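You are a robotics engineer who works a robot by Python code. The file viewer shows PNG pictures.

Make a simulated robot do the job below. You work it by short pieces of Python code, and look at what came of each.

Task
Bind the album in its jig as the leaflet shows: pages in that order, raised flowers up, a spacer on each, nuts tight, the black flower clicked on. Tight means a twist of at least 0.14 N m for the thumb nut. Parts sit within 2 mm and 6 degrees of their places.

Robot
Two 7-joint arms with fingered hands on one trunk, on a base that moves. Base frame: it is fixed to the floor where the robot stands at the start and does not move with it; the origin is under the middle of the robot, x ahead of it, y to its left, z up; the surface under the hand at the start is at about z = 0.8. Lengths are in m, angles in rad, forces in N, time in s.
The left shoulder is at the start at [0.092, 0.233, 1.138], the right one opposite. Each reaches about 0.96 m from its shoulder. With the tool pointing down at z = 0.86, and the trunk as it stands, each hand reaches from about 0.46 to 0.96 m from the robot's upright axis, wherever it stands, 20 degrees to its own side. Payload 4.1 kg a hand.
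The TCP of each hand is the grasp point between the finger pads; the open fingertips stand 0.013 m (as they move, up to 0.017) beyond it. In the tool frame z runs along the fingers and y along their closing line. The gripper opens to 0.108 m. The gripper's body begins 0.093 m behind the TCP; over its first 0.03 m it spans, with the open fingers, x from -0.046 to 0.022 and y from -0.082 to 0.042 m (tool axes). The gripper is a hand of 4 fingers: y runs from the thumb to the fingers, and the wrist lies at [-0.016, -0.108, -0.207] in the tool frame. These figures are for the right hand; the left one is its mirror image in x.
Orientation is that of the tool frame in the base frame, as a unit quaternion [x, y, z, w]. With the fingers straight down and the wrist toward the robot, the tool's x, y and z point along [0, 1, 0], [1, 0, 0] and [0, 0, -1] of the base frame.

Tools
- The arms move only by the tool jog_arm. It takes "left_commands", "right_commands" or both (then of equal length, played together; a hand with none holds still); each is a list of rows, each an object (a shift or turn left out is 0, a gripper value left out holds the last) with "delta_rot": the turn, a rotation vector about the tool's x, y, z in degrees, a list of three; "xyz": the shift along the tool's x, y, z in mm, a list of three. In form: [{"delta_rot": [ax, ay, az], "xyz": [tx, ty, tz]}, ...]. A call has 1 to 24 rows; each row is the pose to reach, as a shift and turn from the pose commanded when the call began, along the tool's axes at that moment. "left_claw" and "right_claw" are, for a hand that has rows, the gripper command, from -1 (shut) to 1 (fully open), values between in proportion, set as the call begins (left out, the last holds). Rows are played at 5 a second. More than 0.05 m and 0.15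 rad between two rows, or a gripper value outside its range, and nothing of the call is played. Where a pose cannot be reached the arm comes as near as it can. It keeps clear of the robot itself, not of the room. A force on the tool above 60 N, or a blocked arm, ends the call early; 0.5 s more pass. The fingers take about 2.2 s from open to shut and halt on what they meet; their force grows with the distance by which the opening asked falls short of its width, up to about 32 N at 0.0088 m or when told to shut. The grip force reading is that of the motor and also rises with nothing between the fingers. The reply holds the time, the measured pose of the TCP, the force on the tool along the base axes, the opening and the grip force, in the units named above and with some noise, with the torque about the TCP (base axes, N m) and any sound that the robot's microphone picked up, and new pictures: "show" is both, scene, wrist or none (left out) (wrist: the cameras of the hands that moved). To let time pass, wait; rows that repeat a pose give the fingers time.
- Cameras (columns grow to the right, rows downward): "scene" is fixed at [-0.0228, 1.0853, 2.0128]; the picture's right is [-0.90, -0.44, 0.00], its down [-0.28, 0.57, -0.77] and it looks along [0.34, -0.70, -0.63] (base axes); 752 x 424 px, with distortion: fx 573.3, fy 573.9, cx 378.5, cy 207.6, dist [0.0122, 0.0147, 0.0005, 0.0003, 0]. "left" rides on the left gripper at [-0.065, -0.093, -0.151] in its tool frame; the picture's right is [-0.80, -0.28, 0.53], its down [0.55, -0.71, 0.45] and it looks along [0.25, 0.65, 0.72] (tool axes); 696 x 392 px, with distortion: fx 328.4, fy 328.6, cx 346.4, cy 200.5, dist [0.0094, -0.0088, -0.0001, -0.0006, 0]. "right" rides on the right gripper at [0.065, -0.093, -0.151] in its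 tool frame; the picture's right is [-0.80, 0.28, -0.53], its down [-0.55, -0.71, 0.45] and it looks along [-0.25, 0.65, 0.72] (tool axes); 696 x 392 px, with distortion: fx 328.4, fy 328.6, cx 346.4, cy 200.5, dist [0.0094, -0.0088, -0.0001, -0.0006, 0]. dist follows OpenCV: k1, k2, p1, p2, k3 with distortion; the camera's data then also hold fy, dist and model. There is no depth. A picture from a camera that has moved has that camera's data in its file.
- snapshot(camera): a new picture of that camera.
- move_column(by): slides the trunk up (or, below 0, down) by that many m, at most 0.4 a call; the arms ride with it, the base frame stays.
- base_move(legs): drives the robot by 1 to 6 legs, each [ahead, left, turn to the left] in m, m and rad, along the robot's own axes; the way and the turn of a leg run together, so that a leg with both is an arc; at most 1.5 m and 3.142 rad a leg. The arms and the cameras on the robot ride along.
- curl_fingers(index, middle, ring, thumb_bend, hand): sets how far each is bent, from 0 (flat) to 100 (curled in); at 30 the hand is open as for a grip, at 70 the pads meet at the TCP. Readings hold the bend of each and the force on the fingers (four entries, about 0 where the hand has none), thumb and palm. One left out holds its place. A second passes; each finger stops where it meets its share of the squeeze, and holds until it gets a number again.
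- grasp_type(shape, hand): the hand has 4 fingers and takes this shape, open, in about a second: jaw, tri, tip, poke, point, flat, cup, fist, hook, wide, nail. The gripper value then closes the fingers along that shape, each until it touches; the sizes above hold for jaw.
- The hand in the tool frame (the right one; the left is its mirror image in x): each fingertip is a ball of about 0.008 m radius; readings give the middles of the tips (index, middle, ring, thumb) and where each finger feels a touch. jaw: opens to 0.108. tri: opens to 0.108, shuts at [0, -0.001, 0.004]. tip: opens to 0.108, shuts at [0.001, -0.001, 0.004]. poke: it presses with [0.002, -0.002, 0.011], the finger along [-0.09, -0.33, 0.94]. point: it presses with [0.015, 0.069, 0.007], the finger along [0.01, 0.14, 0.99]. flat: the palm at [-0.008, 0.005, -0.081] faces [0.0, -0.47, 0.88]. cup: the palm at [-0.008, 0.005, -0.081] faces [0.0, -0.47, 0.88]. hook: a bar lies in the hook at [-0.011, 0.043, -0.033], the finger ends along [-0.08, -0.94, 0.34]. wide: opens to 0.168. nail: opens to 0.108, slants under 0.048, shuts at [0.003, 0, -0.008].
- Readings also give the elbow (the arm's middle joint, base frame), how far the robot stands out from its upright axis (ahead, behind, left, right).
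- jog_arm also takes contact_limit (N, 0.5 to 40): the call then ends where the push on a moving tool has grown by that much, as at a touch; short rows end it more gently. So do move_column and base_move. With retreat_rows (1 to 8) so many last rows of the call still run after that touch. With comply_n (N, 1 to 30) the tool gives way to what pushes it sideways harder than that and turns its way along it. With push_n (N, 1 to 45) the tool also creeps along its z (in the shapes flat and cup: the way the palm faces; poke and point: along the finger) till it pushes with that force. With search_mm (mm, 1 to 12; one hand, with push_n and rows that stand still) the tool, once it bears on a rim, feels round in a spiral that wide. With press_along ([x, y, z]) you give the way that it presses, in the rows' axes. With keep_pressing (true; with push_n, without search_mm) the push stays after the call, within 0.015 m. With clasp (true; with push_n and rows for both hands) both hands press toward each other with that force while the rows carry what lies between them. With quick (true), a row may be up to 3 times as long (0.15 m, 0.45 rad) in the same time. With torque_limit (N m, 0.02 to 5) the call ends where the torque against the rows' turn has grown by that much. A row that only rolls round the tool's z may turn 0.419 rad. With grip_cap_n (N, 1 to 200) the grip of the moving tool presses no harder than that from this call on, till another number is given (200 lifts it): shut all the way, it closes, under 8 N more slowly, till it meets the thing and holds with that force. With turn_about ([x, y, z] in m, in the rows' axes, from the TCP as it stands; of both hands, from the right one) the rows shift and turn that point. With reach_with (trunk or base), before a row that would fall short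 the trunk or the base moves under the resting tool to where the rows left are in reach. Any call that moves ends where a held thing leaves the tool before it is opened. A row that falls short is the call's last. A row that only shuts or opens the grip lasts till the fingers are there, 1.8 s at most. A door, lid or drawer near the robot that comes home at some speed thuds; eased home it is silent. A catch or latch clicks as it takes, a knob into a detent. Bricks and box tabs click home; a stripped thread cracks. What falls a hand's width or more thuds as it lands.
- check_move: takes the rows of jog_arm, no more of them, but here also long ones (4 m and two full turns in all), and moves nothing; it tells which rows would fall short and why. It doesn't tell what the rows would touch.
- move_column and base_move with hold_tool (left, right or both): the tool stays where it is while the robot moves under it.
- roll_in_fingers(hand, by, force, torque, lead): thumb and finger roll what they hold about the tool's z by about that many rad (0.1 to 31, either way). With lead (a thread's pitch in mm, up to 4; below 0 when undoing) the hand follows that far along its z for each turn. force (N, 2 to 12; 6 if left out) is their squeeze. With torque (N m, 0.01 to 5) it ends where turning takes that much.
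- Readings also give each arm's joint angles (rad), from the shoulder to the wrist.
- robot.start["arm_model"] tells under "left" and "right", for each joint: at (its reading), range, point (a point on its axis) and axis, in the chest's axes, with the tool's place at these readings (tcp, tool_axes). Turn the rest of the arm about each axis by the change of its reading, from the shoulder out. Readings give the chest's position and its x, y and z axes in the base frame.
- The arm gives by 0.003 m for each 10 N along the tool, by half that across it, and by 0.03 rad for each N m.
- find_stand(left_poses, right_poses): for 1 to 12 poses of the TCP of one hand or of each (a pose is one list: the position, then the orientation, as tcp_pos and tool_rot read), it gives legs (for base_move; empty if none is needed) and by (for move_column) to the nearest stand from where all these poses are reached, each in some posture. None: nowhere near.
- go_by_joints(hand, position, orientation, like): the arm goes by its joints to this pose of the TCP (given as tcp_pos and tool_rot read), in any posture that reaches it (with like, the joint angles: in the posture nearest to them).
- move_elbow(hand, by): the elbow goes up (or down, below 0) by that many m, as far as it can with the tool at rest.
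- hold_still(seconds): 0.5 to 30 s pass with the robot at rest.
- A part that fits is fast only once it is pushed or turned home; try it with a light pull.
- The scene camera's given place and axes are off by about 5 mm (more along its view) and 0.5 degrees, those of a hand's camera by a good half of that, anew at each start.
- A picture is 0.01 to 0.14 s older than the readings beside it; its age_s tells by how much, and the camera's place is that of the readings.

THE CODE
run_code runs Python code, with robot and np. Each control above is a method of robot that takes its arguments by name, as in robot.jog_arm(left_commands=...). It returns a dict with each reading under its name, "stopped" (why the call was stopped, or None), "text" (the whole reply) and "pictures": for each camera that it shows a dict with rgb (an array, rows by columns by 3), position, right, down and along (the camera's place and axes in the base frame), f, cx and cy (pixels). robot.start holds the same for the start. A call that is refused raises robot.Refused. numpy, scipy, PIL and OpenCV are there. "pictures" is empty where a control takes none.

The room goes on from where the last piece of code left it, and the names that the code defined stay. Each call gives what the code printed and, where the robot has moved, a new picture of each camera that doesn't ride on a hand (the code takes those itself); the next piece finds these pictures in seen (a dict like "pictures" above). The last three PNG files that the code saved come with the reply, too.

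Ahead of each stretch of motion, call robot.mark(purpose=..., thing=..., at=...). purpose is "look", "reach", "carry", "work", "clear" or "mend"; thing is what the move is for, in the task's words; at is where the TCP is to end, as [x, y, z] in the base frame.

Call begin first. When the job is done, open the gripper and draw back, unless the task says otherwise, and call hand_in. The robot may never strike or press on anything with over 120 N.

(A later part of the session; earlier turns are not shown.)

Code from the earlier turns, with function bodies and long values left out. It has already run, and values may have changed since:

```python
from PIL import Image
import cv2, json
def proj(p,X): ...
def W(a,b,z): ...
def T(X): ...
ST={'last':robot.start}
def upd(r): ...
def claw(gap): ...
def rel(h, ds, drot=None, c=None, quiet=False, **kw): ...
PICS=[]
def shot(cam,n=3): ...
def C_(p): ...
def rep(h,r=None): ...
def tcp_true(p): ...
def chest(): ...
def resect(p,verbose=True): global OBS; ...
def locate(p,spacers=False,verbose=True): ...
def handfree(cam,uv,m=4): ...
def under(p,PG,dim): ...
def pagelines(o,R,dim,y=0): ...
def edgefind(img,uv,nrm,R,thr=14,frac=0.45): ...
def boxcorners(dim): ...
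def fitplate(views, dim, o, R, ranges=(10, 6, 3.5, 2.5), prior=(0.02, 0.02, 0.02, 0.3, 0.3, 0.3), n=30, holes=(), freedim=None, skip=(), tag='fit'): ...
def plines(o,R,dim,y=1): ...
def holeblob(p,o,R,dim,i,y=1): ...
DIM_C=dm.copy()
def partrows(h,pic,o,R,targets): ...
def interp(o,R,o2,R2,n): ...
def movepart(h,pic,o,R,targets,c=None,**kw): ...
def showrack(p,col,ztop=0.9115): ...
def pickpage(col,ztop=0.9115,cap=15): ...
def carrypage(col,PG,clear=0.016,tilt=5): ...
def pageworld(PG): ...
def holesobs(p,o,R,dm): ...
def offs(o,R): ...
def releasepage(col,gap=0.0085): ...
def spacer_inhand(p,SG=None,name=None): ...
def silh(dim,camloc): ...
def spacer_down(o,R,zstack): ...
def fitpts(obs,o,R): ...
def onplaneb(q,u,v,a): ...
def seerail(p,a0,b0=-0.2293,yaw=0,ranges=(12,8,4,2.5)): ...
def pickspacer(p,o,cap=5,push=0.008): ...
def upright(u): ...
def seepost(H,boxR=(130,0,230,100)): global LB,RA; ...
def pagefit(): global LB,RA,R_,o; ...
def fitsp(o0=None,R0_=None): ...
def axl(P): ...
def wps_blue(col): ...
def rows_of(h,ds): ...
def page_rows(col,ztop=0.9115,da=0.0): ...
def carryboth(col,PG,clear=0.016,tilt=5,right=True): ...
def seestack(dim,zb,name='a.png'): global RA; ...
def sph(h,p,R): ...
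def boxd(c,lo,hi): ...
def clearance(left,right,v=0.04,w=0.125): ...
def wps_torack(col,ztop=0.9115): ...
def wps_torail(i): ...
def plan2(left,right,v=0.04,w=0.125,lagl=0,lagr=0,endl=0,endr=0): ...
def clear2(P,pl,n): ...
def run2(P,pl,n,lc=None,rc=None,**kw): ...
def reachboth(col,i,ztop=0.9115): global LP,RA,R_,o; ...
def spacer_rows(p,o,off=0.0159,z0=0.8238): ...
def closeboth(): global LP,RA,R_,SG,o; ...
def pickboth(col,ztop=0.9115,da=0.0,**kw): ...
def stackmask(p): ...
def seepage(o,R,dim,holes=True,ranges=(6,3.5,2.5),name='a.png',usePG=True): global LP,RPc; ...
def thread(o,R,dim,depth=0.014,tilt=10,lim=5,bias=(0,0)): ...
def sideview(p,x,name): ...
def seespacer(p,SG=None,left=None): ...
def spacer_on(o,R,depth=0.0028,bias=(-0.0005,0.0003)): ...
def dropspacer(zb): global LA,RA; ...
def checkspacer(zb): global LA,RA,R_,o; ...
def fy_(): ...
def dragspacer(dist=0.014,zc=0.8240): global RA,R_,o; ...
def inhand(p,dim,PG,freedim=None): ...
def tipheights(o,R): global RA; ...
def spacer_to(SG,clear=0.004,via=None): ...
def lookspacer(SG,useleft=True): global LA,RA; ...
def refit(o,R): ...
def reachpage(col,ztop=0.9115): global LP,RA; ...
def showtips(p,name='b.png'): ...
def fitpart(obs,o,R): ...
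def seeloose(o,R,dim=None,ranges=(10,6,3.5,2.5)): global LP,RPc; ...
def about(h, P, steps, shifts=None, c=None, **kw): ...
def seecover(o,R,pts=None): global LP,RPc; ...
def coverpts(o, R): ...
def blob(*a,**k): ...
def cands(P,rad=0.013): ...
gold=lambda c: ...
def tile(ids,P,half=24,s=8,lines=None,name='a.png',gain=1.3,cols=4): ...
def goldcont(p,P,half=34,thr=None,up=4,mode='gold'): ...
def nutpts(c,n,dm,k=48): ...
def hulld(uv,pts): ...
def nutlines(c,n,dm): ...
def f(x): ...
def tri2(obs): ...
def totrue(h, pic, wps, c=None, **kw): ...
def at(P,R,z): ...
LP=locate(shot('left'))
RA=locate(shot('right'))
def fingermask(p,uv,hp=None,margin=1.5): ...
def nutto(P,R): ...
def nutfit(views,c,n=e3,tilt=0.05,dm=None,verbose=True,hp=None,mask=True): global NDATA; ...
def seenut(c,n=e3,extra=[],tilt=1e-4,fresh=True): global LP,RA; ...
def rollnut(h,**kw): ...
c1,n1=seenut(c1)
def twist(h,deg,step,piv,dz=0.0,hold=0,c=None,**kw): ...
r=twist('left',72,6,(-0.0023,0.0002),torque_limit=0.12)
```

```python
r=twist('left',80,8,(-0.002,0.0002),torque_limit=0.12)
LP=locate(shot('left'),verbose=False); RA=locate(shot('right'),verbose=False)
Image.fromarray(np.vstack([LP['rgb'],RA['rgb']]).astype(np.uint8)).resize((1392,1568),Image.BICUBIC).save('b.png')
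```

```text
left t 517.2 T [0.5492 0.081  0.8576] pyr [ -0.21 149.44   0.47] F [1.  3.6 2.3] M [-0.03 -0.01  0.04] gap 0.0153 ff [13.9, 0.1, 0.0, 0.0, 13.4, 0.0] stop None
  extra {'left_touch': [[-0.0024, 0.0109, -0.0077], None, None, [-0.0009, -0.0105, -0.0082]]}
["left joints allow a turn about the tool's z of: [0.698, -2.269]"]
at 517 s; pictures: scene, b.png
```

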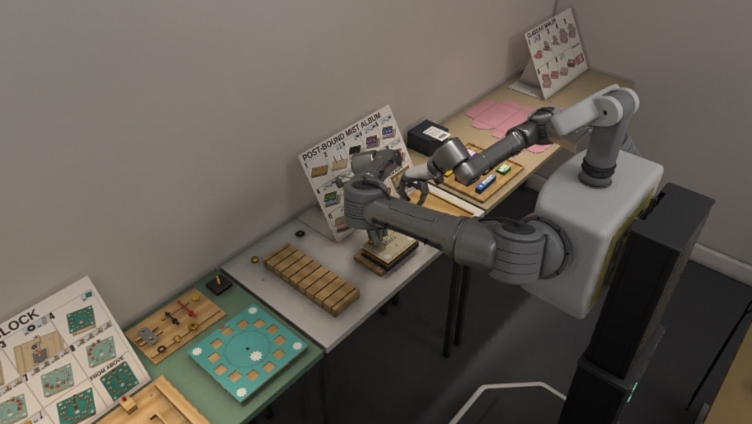

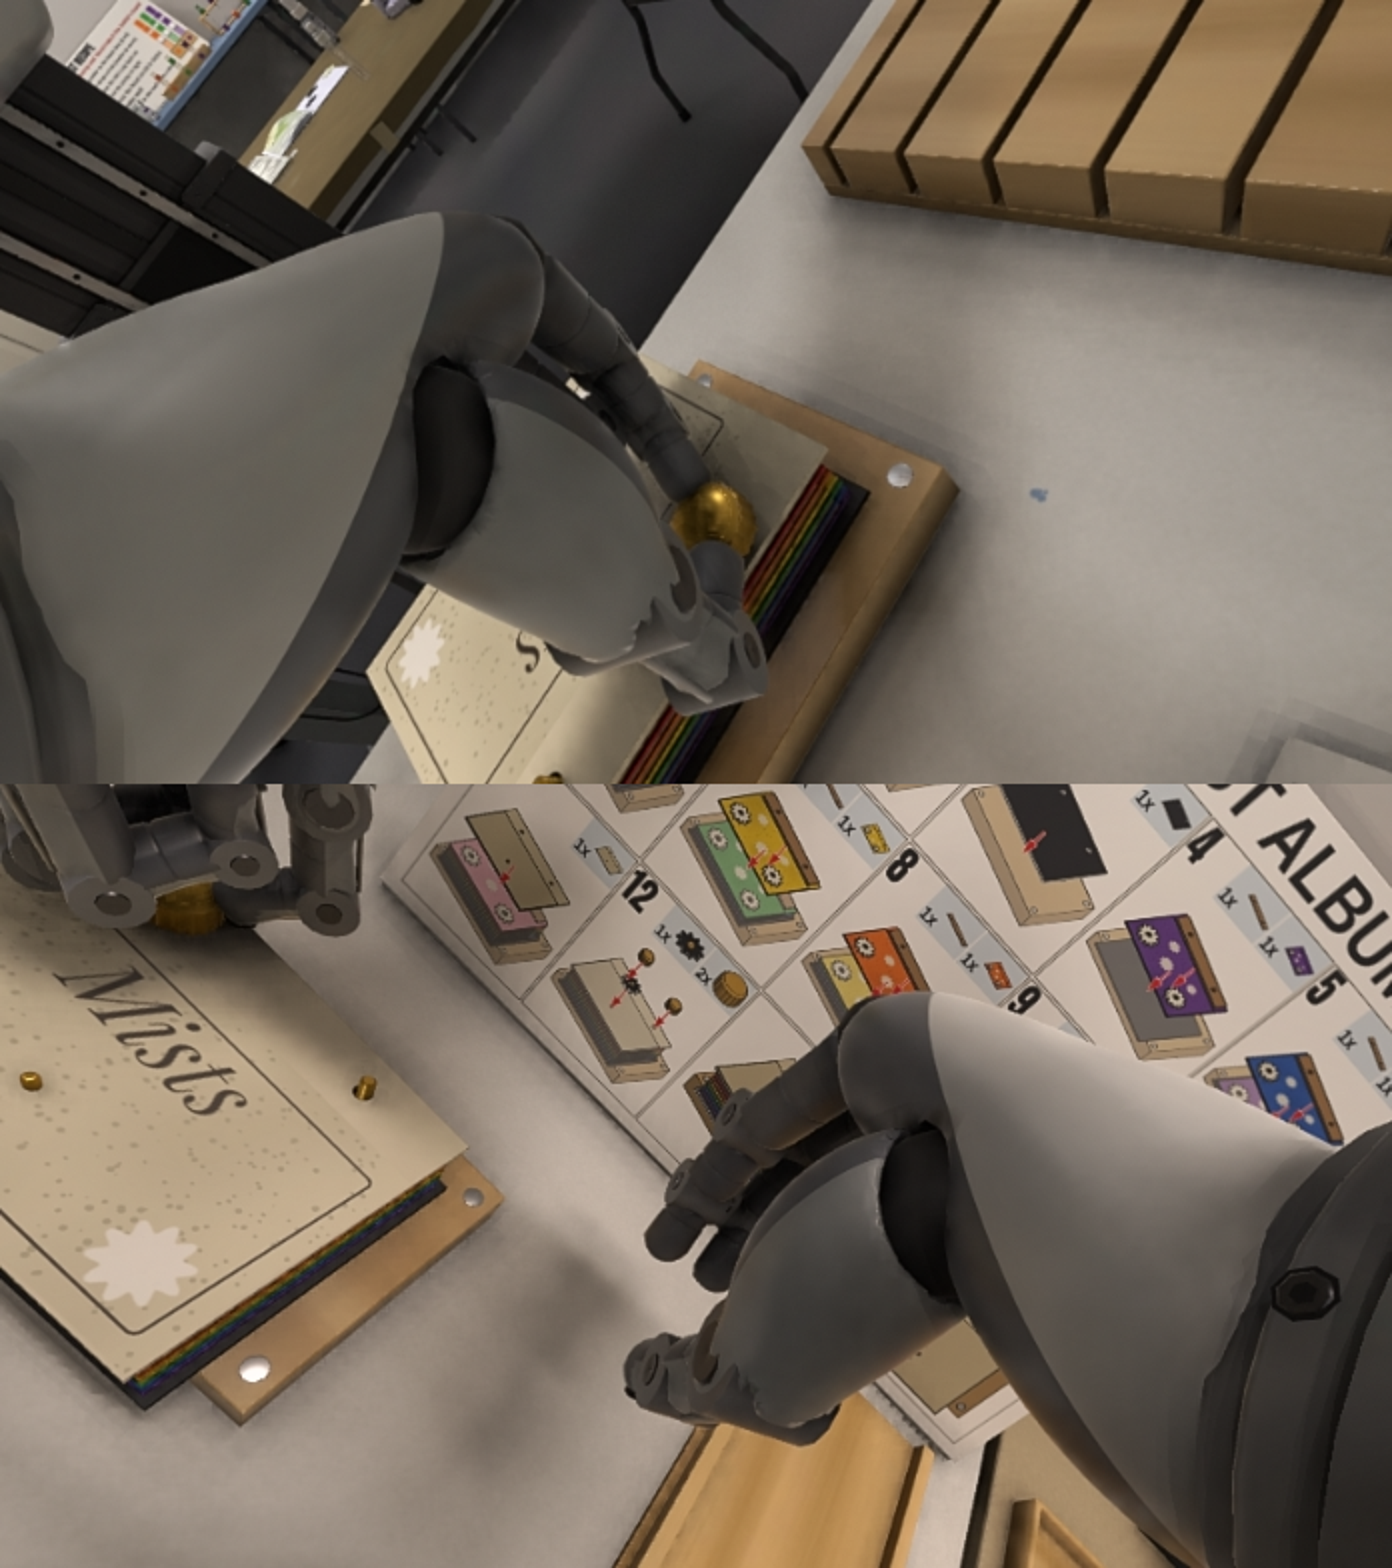

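```python
print(DIM_C)
r=upd(robot.hold_still(seconds=0.5)); rep('left')
```

```text
[0.14663799 0.10798894 0.01397032 0.00201913]
left t 517.8 T [0.5493 0.081  0.8576] pyr [ -0.2  149.45   0.43] F [0.7 2.7 2.1] M [-0.07  0.01  0.05] gap 0.0152 ff [13.9, 0.0, 0.0, 0.0, 13.3, 0.1] stop None
  extra {'left_touch': [[-0.0019, 0.0112, -0.0082], None, None, [-0.0016, -0.0106, -0.0068]]}
at 518 s; pictures: scene
```

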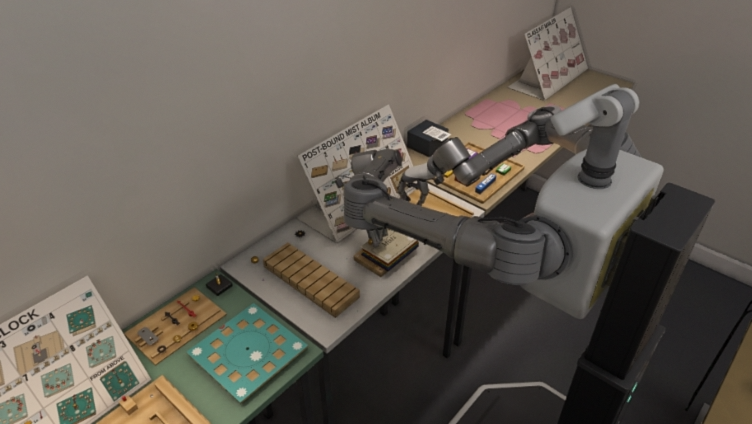

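```python
o,Rc=seestack(DIM_C,0.8535)
showtips(RA)
print([ (p['id'],p['cam'],p['rd']['t']) for p in PICS[-16:]])
```

```text
lies [0.5475 0.046  0.8532] [89.07 -0.75  0.34] [(54, 52, 0.06)]
Traceback (most recent call last):
  File "code295", line 2, in <module>
    showtips(RA)
    ~~~~~~~~^^^^
  File "code227", line 4, in showtips
    u,v=np.round(proj(C_(p),P)[0]).astype(int)
                      ~~^^^
  File "code10", line 2, in C_
    def C_(p): return cor(p,None,PE.get(p['id']))
                      ~~~^^^^^^^^^^^^^^^^^^^^^^^^
  File "code8", line 7, in cor
    R=Rc(p); q=dict(p)
TypeError: 'numpy.ndarray' object is not callable
at 518 s; pictures: a.png
```

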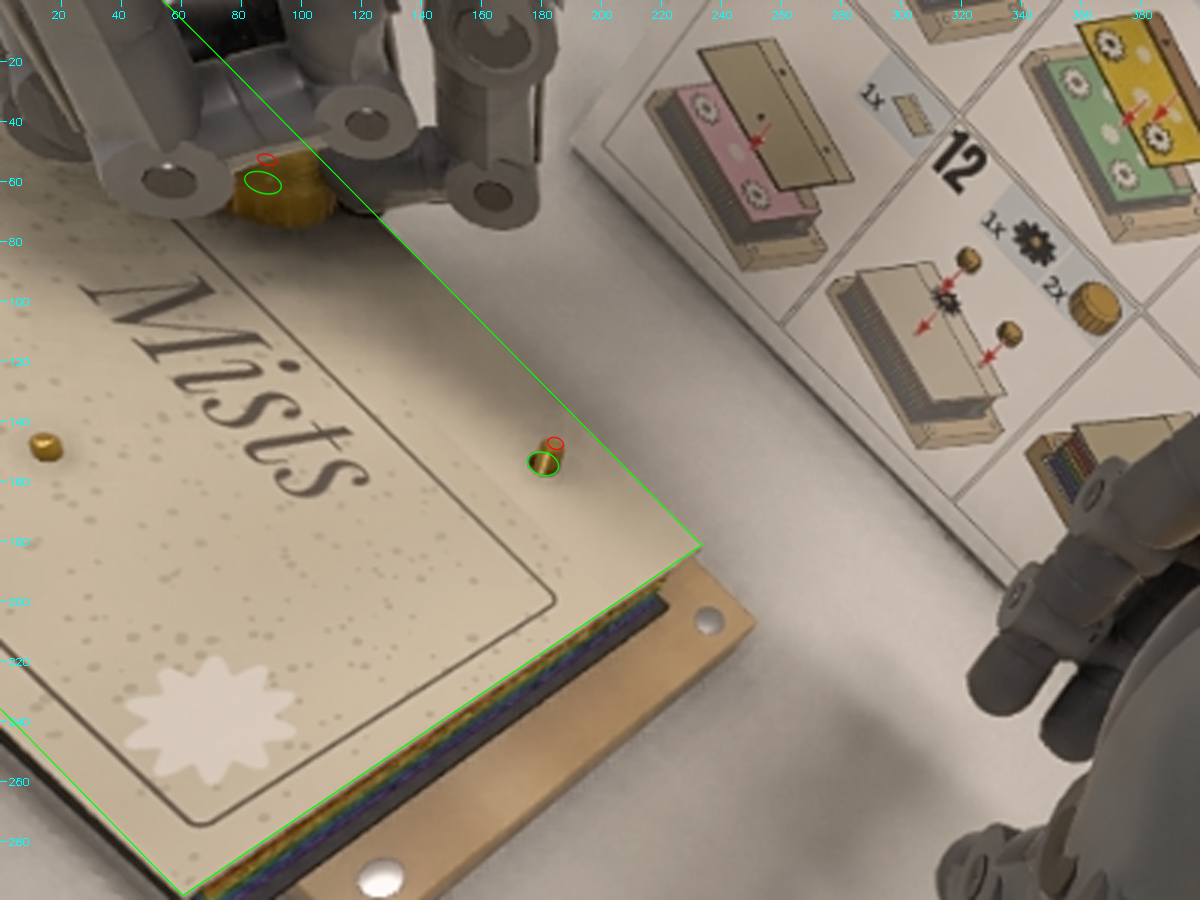

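```python
import linecache,re
src=''.join(linecache.getlines('code2')); i=src.index('def Rc(p):'); blk=re.match(r'def Rc\(p\):\n(?:[ \t]+.*\n)+',src[i:]).group(0); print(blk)
Rcov=Rc; exec(blk,globals())
showtips(RA)
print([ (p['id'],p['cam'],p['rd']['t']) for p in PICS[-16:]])
```

```text
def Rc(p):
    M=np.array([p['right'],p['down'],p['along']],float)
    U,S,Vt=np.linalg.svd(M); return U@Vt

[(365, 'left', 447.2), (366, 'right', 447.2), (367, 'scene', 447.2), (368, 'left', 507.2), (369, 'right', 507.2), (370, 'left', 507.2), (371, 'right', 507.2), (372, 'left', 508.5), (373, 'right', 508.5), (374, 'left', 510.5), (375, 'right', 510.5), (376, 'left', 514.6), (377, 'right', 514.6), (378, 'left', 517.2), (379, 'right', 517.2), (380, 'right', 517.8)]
at 518 s; pictures: b.png
```

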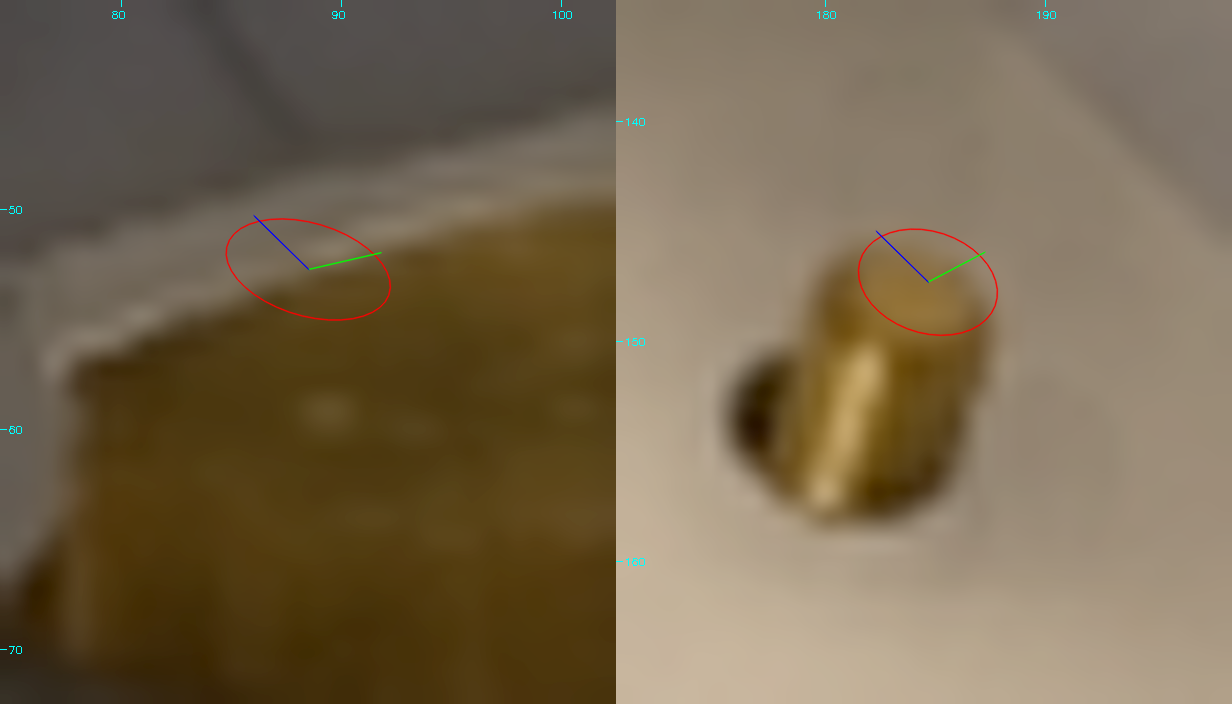

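```python
for deg in (-130,-150,-180):
    rows=[{'delta_rot':[0,0,deg*(i+1)/9],'xyz':[0,0,0]} for i in range(9)]
    r=robot.check_move(left_commands=rows); print(deg,r['text'][:600])
print(ST['last']['left_joint angles'])
print([ (j['range']) for j in robot.start['arm_model']['left']['joints']] if 'joints' in robot.start['arm_model']['left'] else robot.start['arm_model']['left'])
```

```text
-130 every row is in reach
left fingertips at the last pose, as now bent (base frame): [[0.547, -0.078, 0.865], [0.56, -0.062, 0.919], [0.579, -0.061, 0.927], [0.551, -0.048, 0.865]]
-150 every row is in reach
left fingertips at the last pose, as now bent (base frame): [[0.552, -0.078, 0.865], [0.559, -0.059, 0.919], [0.576, -0.051, 0.927], [0.546, -0.049, 0.865]]
-180 every row is in reach
left fingertips at the last pose, as now bent (base frame): [[0.56, -0.076, 0.865], [0.555, -0.055, 0.919], [0.567, -0.04, 0.927], [0.539, -0.053, 0.865]]
[1.401, 0.393, -1.492, 1.243, 1.874, -1.836, -2.553]
{'at': [1.49697, 0.60947, -0.94684, 1.81898, 1.01037, -1.77901, 1.34879], 'range': [[-1.15192, 2.96706], [-0.40143, 2.56563], [-2.56563, 2.56563], [0.03491, 2.51327], [-2.86234, 2.86234], [-2.00713, 2.00713], [-3.00197, 3.00197]], 'point': [[0.0663, 0.1676, 0.0002], [0.0879, 0.2353, 0.0194], [0.197, 0.2711, 0.0223], [0.4607, 0.3261, 0.0391], [0.4969, 0.2279, 0.0737], [0.5578, 0.0283, 0.179], [0.5912, 0.0282, 0.1352]], 'axis': [[0.001, -0.9559, -0.2938], [0.0706, -0.2931, 0.9535], [-0.9498, -0.3117, -0.0254], [0.1207, -0.2902, -0.9493], [-0.0463, 0.9536, -0.2974], [-0.7757, -0.222, -0.5907], [-0.6062, 0.0018, 0.7953]], 'slides': [False, False, False, False, False, False, False], 'tcp': [0.6672, 0.0116, -0.0274], 'tool_axes': [[-0.0003, 1.0, -0.0025], [1.0, 0.0003, 0.0055], [0.0055, -0.0025,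 -1.0]]}
at 518 s; pictures: scene
```

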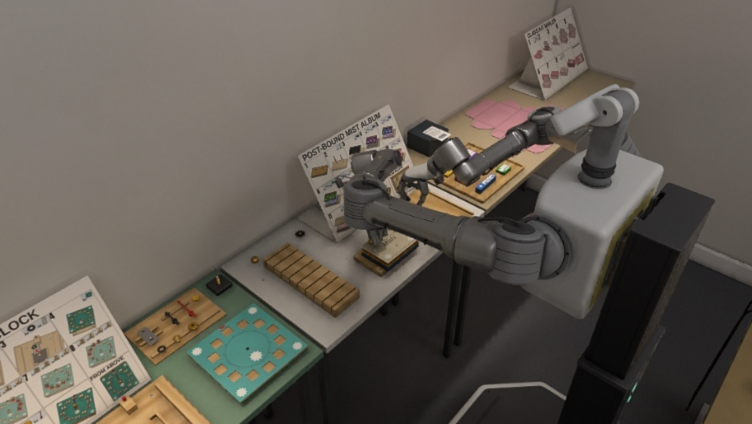

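```python
def back(h,deg,piv,gap=0.033,step=15,lift=1.5,dz=0.0,dxy=(0,0)):
    n=int(np.ceil(abs(deg)/step))
    rows=[{'xyz':[0,0,0]},{'xyz':[0,0,-lift*0.5]}]
    for i in range(n):
        s=(i+1)/n; z=-lift if i<n-1 else dz
        rows.append({'delta_rot':[0,0,-deg*s],'xyz':[dxy[0]*s,dxy[1]*s,z]})
    a={h+'_commands':rows,'turn_about':[float(piv[0]),float(piv[1]),0.0],h+'_claw':claw(gap)}
    r=upd(robot.jog_arm(**a)); rep(h); return r
try:
    r=back('left',168,(-0.002,0.0002),step=14,dz=-0.3)
except robot.Refused as e:
    print('refused',e); r=back('left',168,(-0.002,0.0002),step=8.4,dz=-0.3)
c1,n1=seenut(c1)
```

```text
left t 522.1 T [0.5491 0.0858 0.8581] pyr [  0.18 -42.26  -0.18] F [ 0.6  0.3 -1. ] M [ 0.01 -0.02  0.01] gap 0.0342 ff [0.0, 0.0, 0.0, 0.0, 0.1, 0.1] stop None
nut [0.5483 0.0852 0.856 ] axis [-0. -0.] inl [(90, 98), (126, 170)]
in tool [ 0.1 -1.   2.2] [-0.2  0.2] tcp [0.5489 0.0845 0.8583]
at 522 s; pictures: scene, a.png
```

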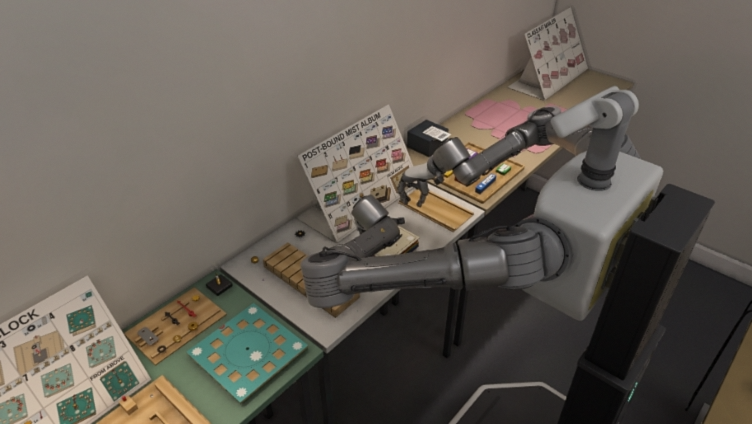

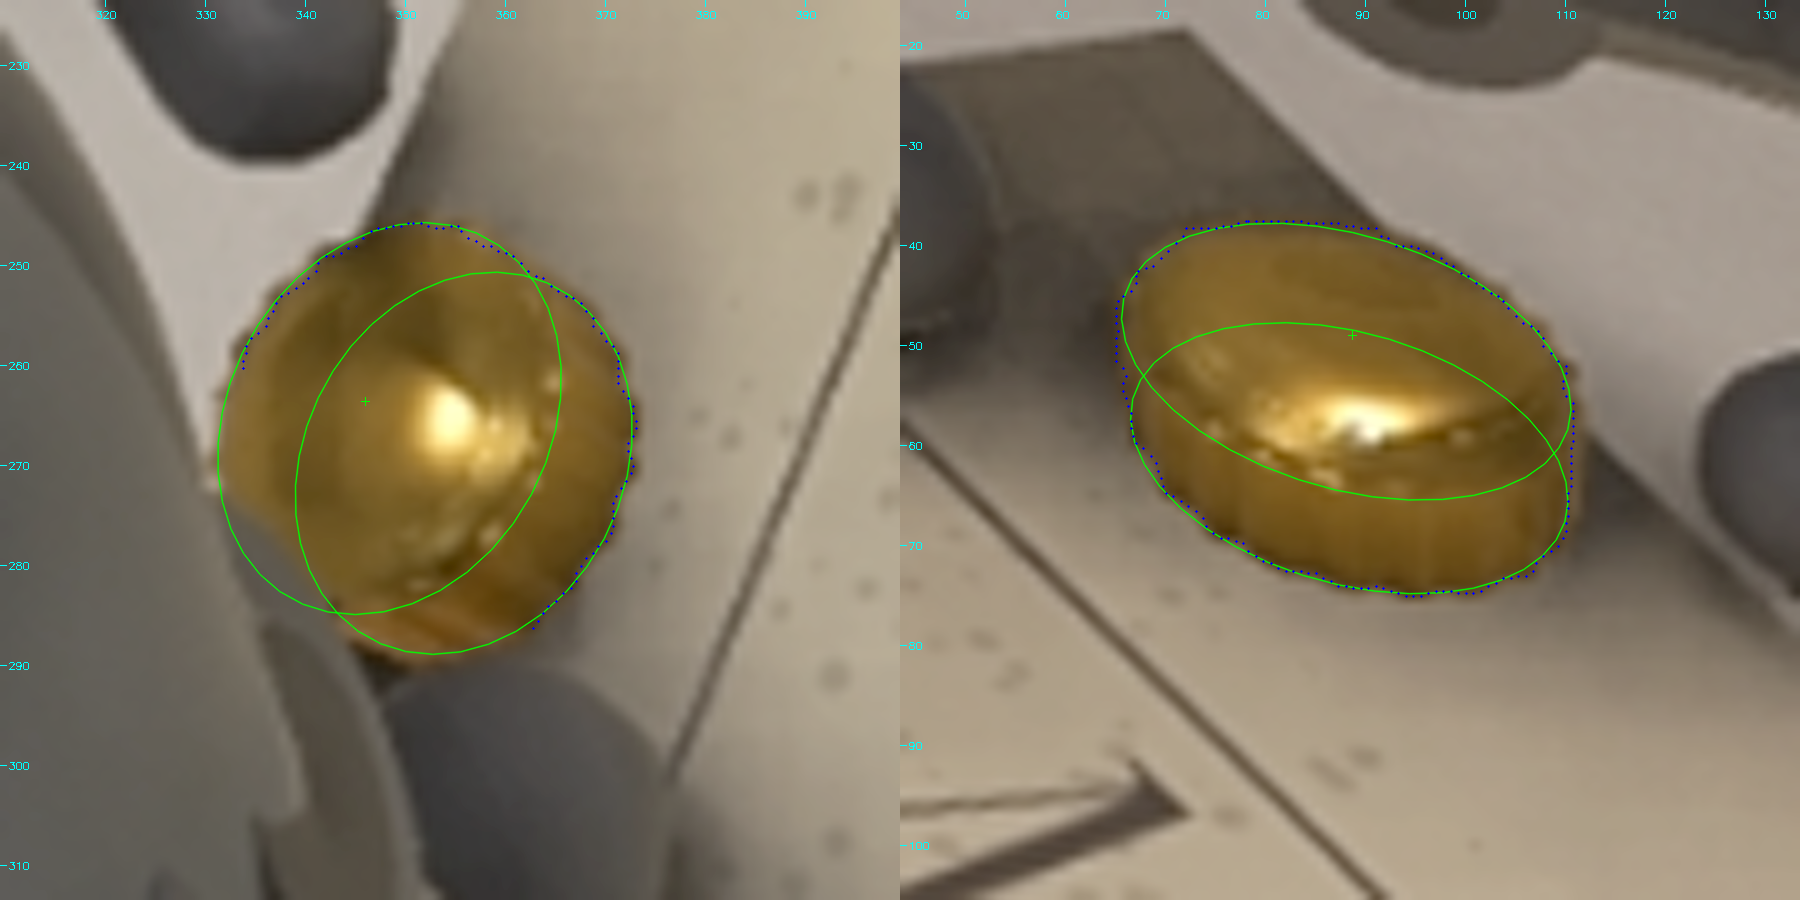

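```python
def regrip(h,c,pic,cap=14,want=(-0.0019,0.0,0.0015),n=4):
    tp,tR=tcp_true(pic); d=(tR.T@(c-tp)-np.array(want))*1000
    r=upd(robot.jog_arm(**{h+'_commands':[{'xyz':[float(v) for v in d]}]*n,h+'_claw':-1},grip_cap_n=cap)); rep(h); print(d.round(1),r[h+'_fingertips'],r.get(h+'_touch')); return r
r=regrip('left',c1,LP)
if abs(r['left_finger_gap']-0.0165)<0.003 and np.linalg.norm(r['left_contact_force'])<5:
    r=twist('left',160,8,(-0.0018,0.0002),dz=0.2,torque_limit=0.12)
LP=locate(shot('left'),verbose=False); RA=locate(shot('right'),verbose=False)
Image.fromarray(np.vstack([LP['rgb'],RA['rgb']]).astype(np.uint8)).resize((1392,1568),Image.BICUBIC).save('b.png')
```

```text
left t 523.3 T [0.5512 0.0879 0.8561] pyr [  0.34 -42.52  -0.14] F [0.2 1.  2.3] M [-0.02  0.    0.01] gap 0.0191 ff [5.5, 0.0, 0.1, 0.1, 5.7, 0.1] stop None
  extra {'left_touch': [[-0.0034, 0.0121, -0.0087], None, None, [-0.0016, -0.0097, -0.0092]]}
[ 2.  -1.   0.7] [[-0.0017, 0.0173, -0.0079], [0.0089, -0.0036, -0.0527], [0.0272, -0.0071, -0.0606], [-0.0015, -0.0163, -0.0084]] [[-0.0034, 0.0121, -0.0087], None, None, [-0.0016, -0.0097, -0.0092]]
left t 528.1 T [0.5489 0.0834 0.8578] pyr [ -0.26 157.66   0.72] F [ 1.4 -1.1  0.9] M [-0.01 -0.    0.02] gap 0.0174 ff [10.2, 0.1, 0.0, 0.1, 11.4, 0.1] stop None
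  extra {'left_touch': [[-0.0033, 0.0113, -0.0086], None, None, [-0.0006, -0.0093, -0.0078]]}
["left joints allow a turn about the tool's z of: [0.698, -2.094]"]
at 528 s; pictures: scene, b.png
```

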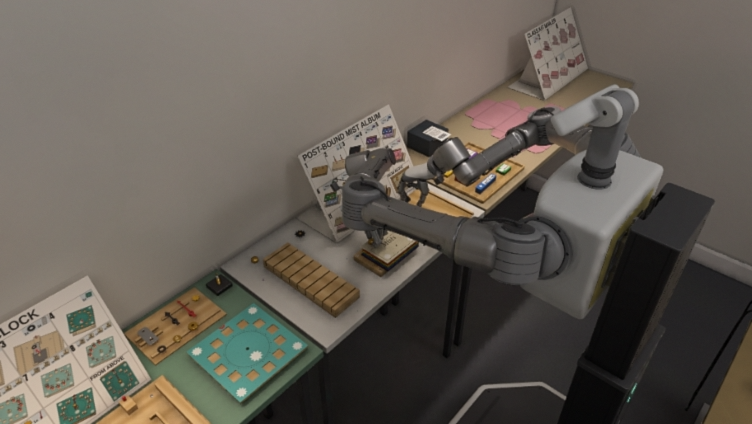

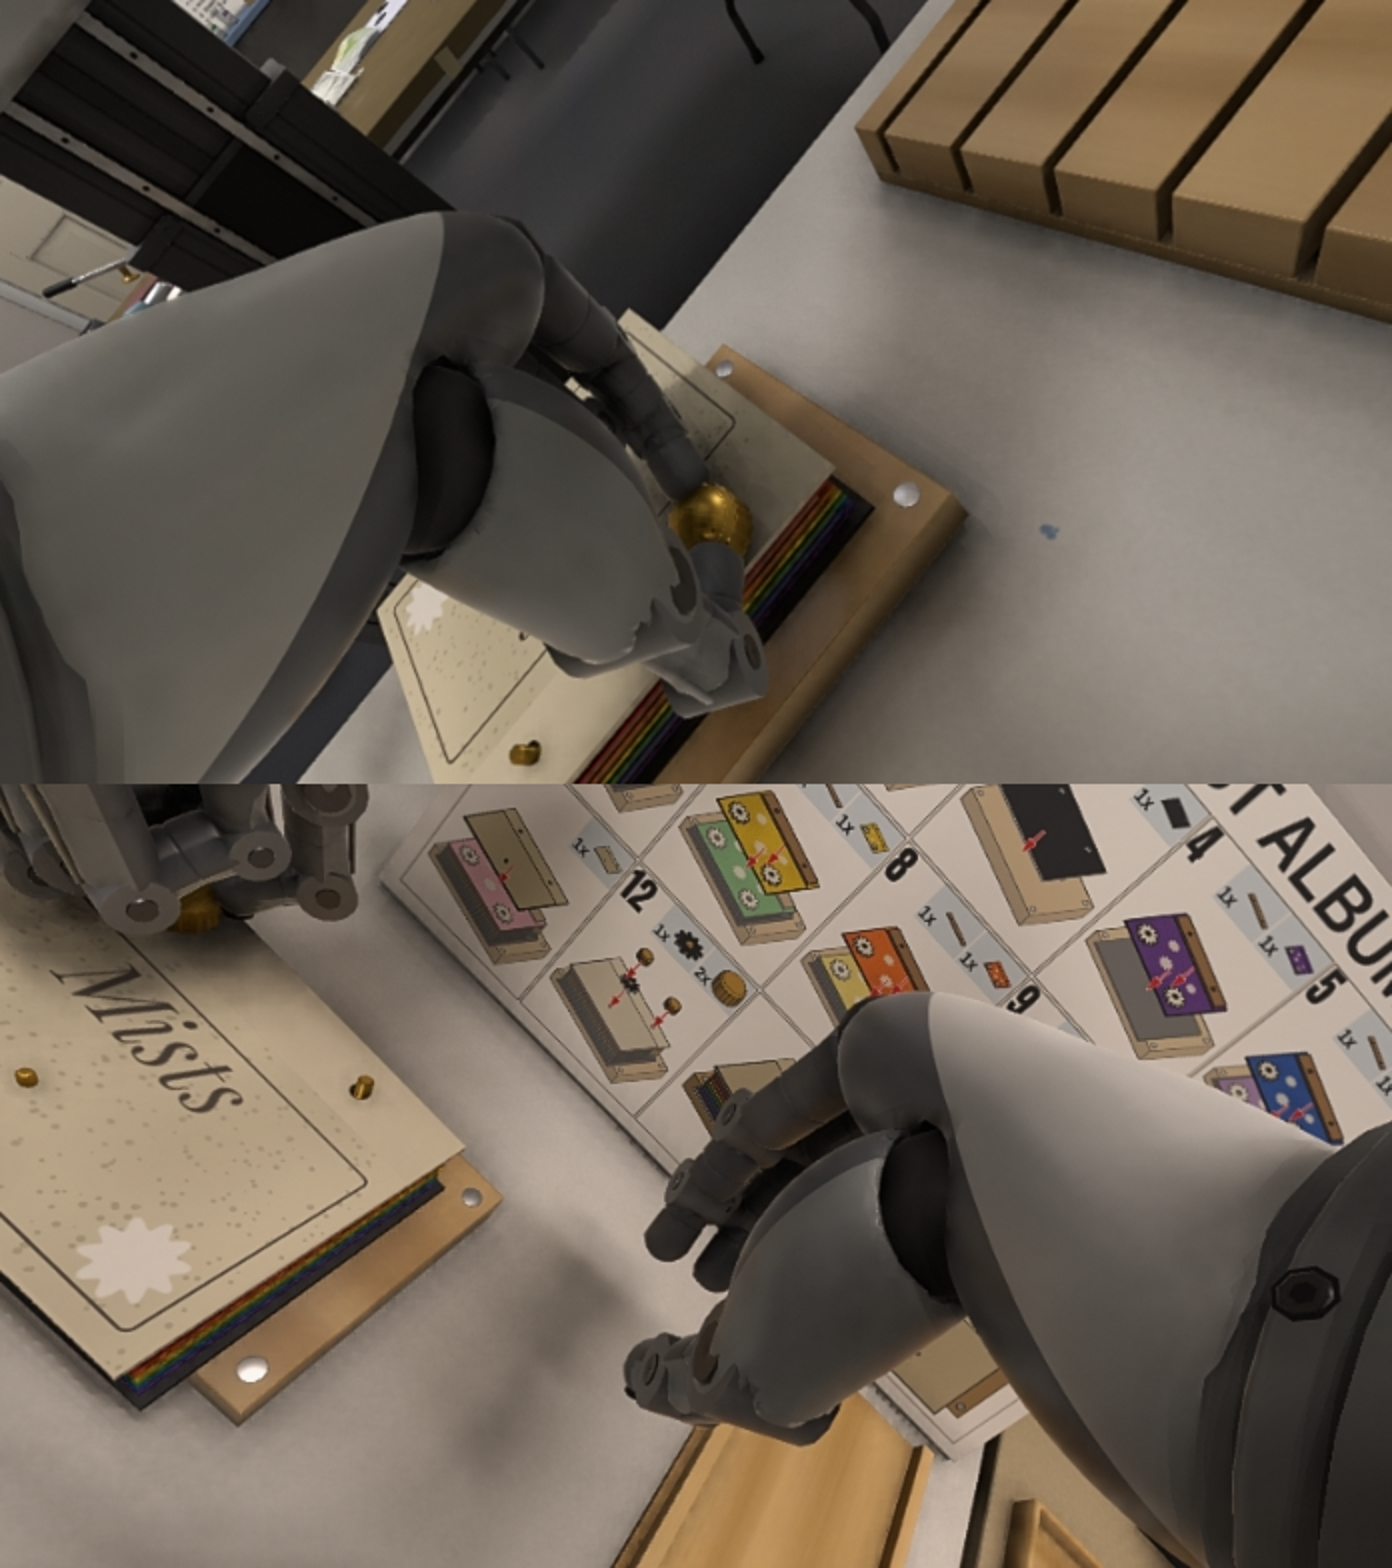

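```python
o,Rcov=seestack(DIM_C,0.8535)
ims=[np.array(Image.fromarray(PICS[i]['rgb'][0:330,0:270].astype(np.uint8)).resize((675,825),Image.BICUBIC)) for i in (371,380,len(PICS)-1)]
Image.fromarray(np.hstack(ims)).save('b.png')
Image.fromarray(LP['rgb'][220:392,230:490].astype(np.uint8)).resize((1560,1032),Image.BICUBIC).save('c.png')
```

```text
lies [0.5485 0.0471 0.8505] [96.64 -1.21  0.1 ] [(54, 42, 0.16)]
at 528 s; pictures: a.png, c.png
```

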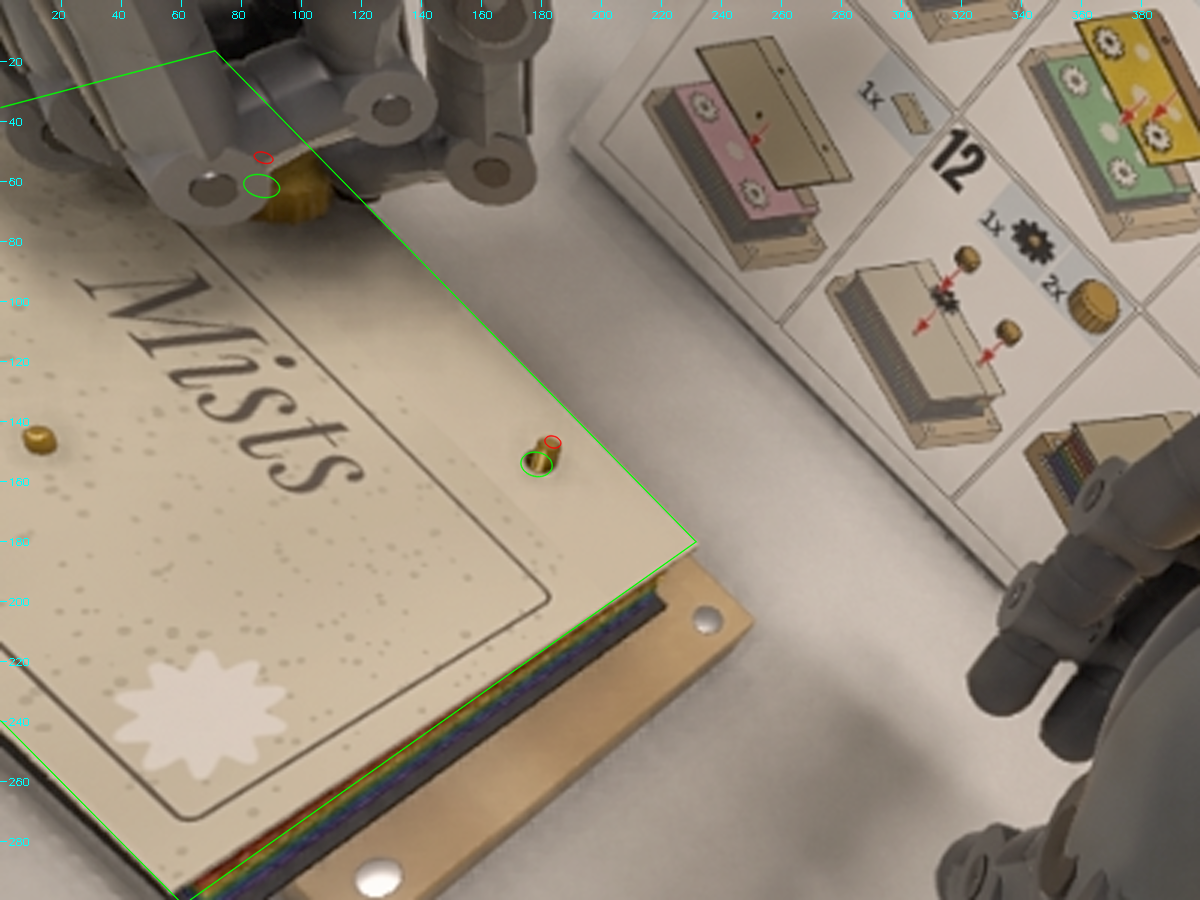

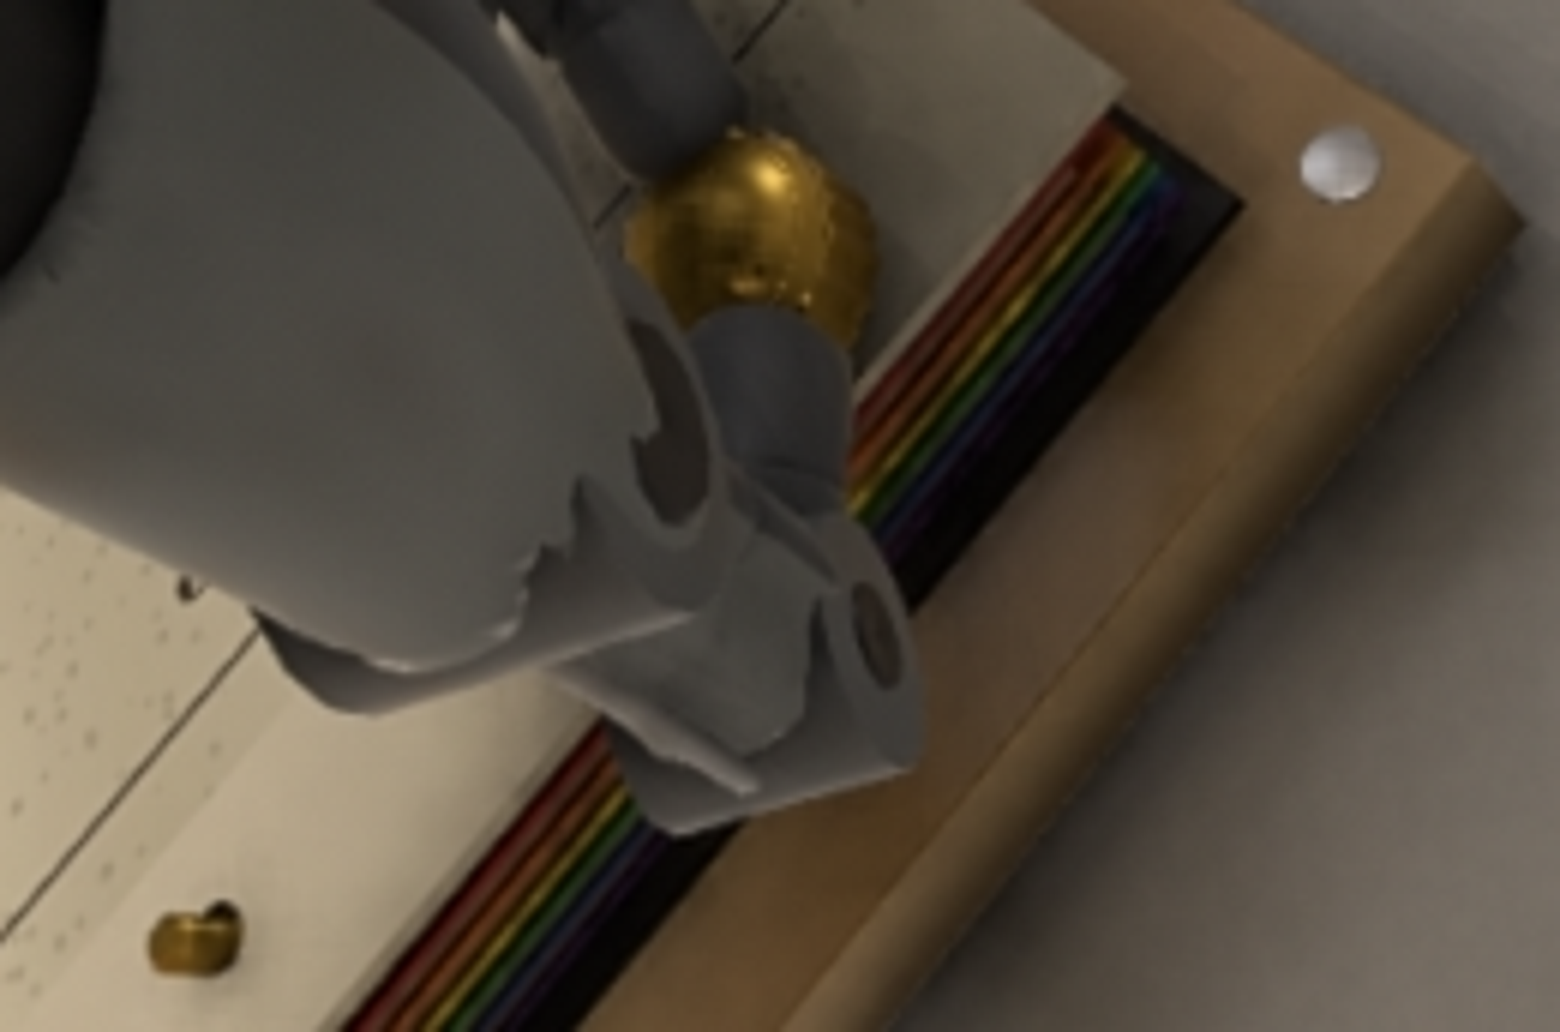

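```python
P=W(0.548,0.085,0.8204); out=[]
for p in PICS[:90]:
    if p['cam']=='scene': continue
    try: q=C_(p)
    except Exception as e: continue
    d=P-q['position']
    if d@q['along']<0.05: continue
    u,v=proj(q,P)[0]
    if 30<u<666 and 30<v<362 and np.linalg.norm(d)<0.3: out.append((p['id'],p['cam'],p['rd']['t'],round(float(np.linalg.norm(d)),3),int(u),int(v)))
print(out)
ims=[]
for i,cam,t,d,u,v in out[:40]:
    im=np.array(Image.fromarray(PICS[i]['rgb'][v-28:v+28,u-28:u+28].astype(np.uint8)).resize((224,224),Image.BICUBIC)); cv2.putText(im,f'{i} {t}',(3,14),0,0.5,(255,0,0),1); ims.append(im)
while len(ims)%8: ims.append(np.zeros((224,224,3),np.uint8))
Image.fromarray(np.vstack([np.hstack(ims[i:i+8]) for i in range(0,len(ims),8)])).save('a.png')
```

```text
[(7, 'left', 9.2, 0.23, 410, 295), (8, 'left', 10.3, 0.217, 396, 293), (9, 'left', 12.1, 0.209, 388, 289), (10, 'left', 13.3, 0.209, 387, 289), (11, 'left', 15.7, 0.242, 420, 299), (19, 'left', 26.6, 0.259, 296, 348), (20, 'left', 28.0, 0.247, 286, 347), (21, 'left', 29.0, 0.245, 286, 346), (22, 'left', 31.2, 0.24, 275, 336), (23, 'left', 34.1, 0.277, 342, 356), (37, 'right', 64.2, 0.3, 91, 110), (40, 'right', 66.6, 0.3, 91, 109), (42, 'right', 68.5, 0.3, 91, 109), (44, 'right', 69.8, 0.3, 91, 109), (46, 'right', 71.2, 0.3, 91, 109), (47, 'right', 73.9, 0.299, 93, 108), (50, 'right', 83.8, 0.299, 93, 108), (52, 'right', 83.8, 0.3, 92, 109), (54, 'right', 84.9, 0.3, 91, 109), (56, 'right', 86.4, 0.3, 91, 109), (57, 'right', 89.4, 0.3, 91, 109), (59, 'right', 91.4, 0.225, 249, 256), (61, 'right', 93.1, 0.218, 254, 251), (63, 'right', 94.2, 0.216, 256, 249), (65, 'right', 94.2, 0.216, 256, 249), (68, 'right', 96.0, 0.212, 265, 272), (70, 'right', 98.3, 0.233, 223, 294), (77, 'left', 114.9, 0.276, 319, 345),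 (78, 'left', 116.2, 0.25, 291, 339), (79, 'left', 119.1, 0.25, 291, 339), (81, 'left', 120.6, 0.245, 279, 339), (83, 'left', 122.6, 0.239, 271, 338), (85, 'left', 126.4, 0.243, 404, 285), (87, 'left', 126.4, 0.243, 404, 285)]
at 528 s; pictures: a.png
```

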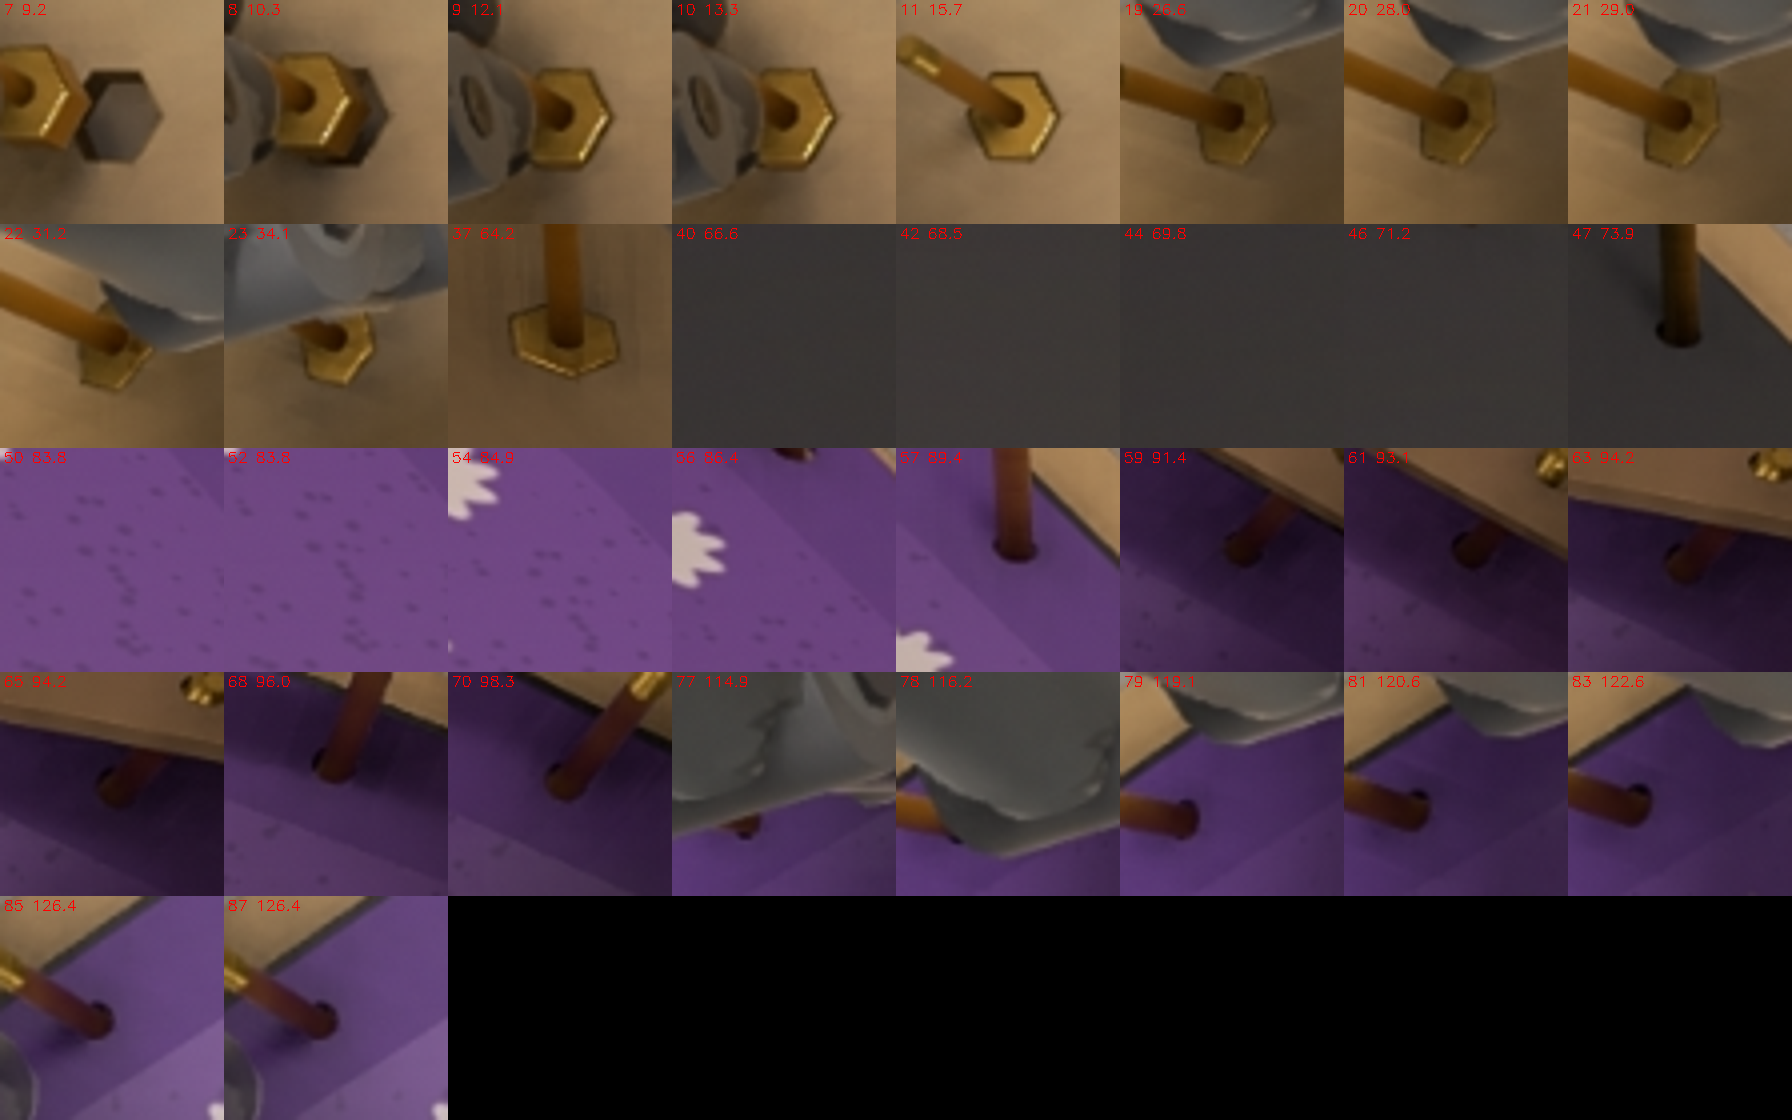

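```python
RA0=RA; LP0=LP
r=rel('left',[(0,0,0.001),(0,0,0.002),(0,0,0.002),(0,0,0.002),(0,0,0.002)],contact_limit=4)
LP=locate(shot('left'),verbose=False); RA=locate(shot('right'),verbose=False)
def cr(p,box,s): return np.array(Image.fromarray(p['rgb'][box[1]:box[3],box[0]:box[2]].astype(np.uint8)).resize(((box[2]-box[0])*s,(box[3]-box[1])*s),Image.BICUBIC))
Image.fromarray(np.hstack([cr(RA0,(40,20,260,220),4),cr(RA,(40,20,260,220),4)])).save('a.png')
Image.fromarray(np.hstack([cr(LP0,(300,200,480,340),5),cr(LP,(300,200,480,340),5)])).save('c.png')
print(T(tcp_true(LP0)[0]).round(4),T(tcp_true(LP)[0]).round(4))
```

```text
left t 529.6 T [0.5501 0.0843 0.8585] pyr [ -0.39 157.61   0.26] F [-1.2 -0.4 -1. ] M [-0.01 -0.02 -0.03] gap 0.0173 ff [5.0, 0.0, 0.0, 0.0, 3.6, 0.1] stop None
  extra {'left_touch': [[-0.0025, 0.0113, -0.0062], None, None, [-0.0014, -0.0102, -0.0059]]}
[0.5479 0.0831 0.8583] [0.5482 0.0834 0.8598]
at 530 s; pictures: scene, a.png, c.png
```

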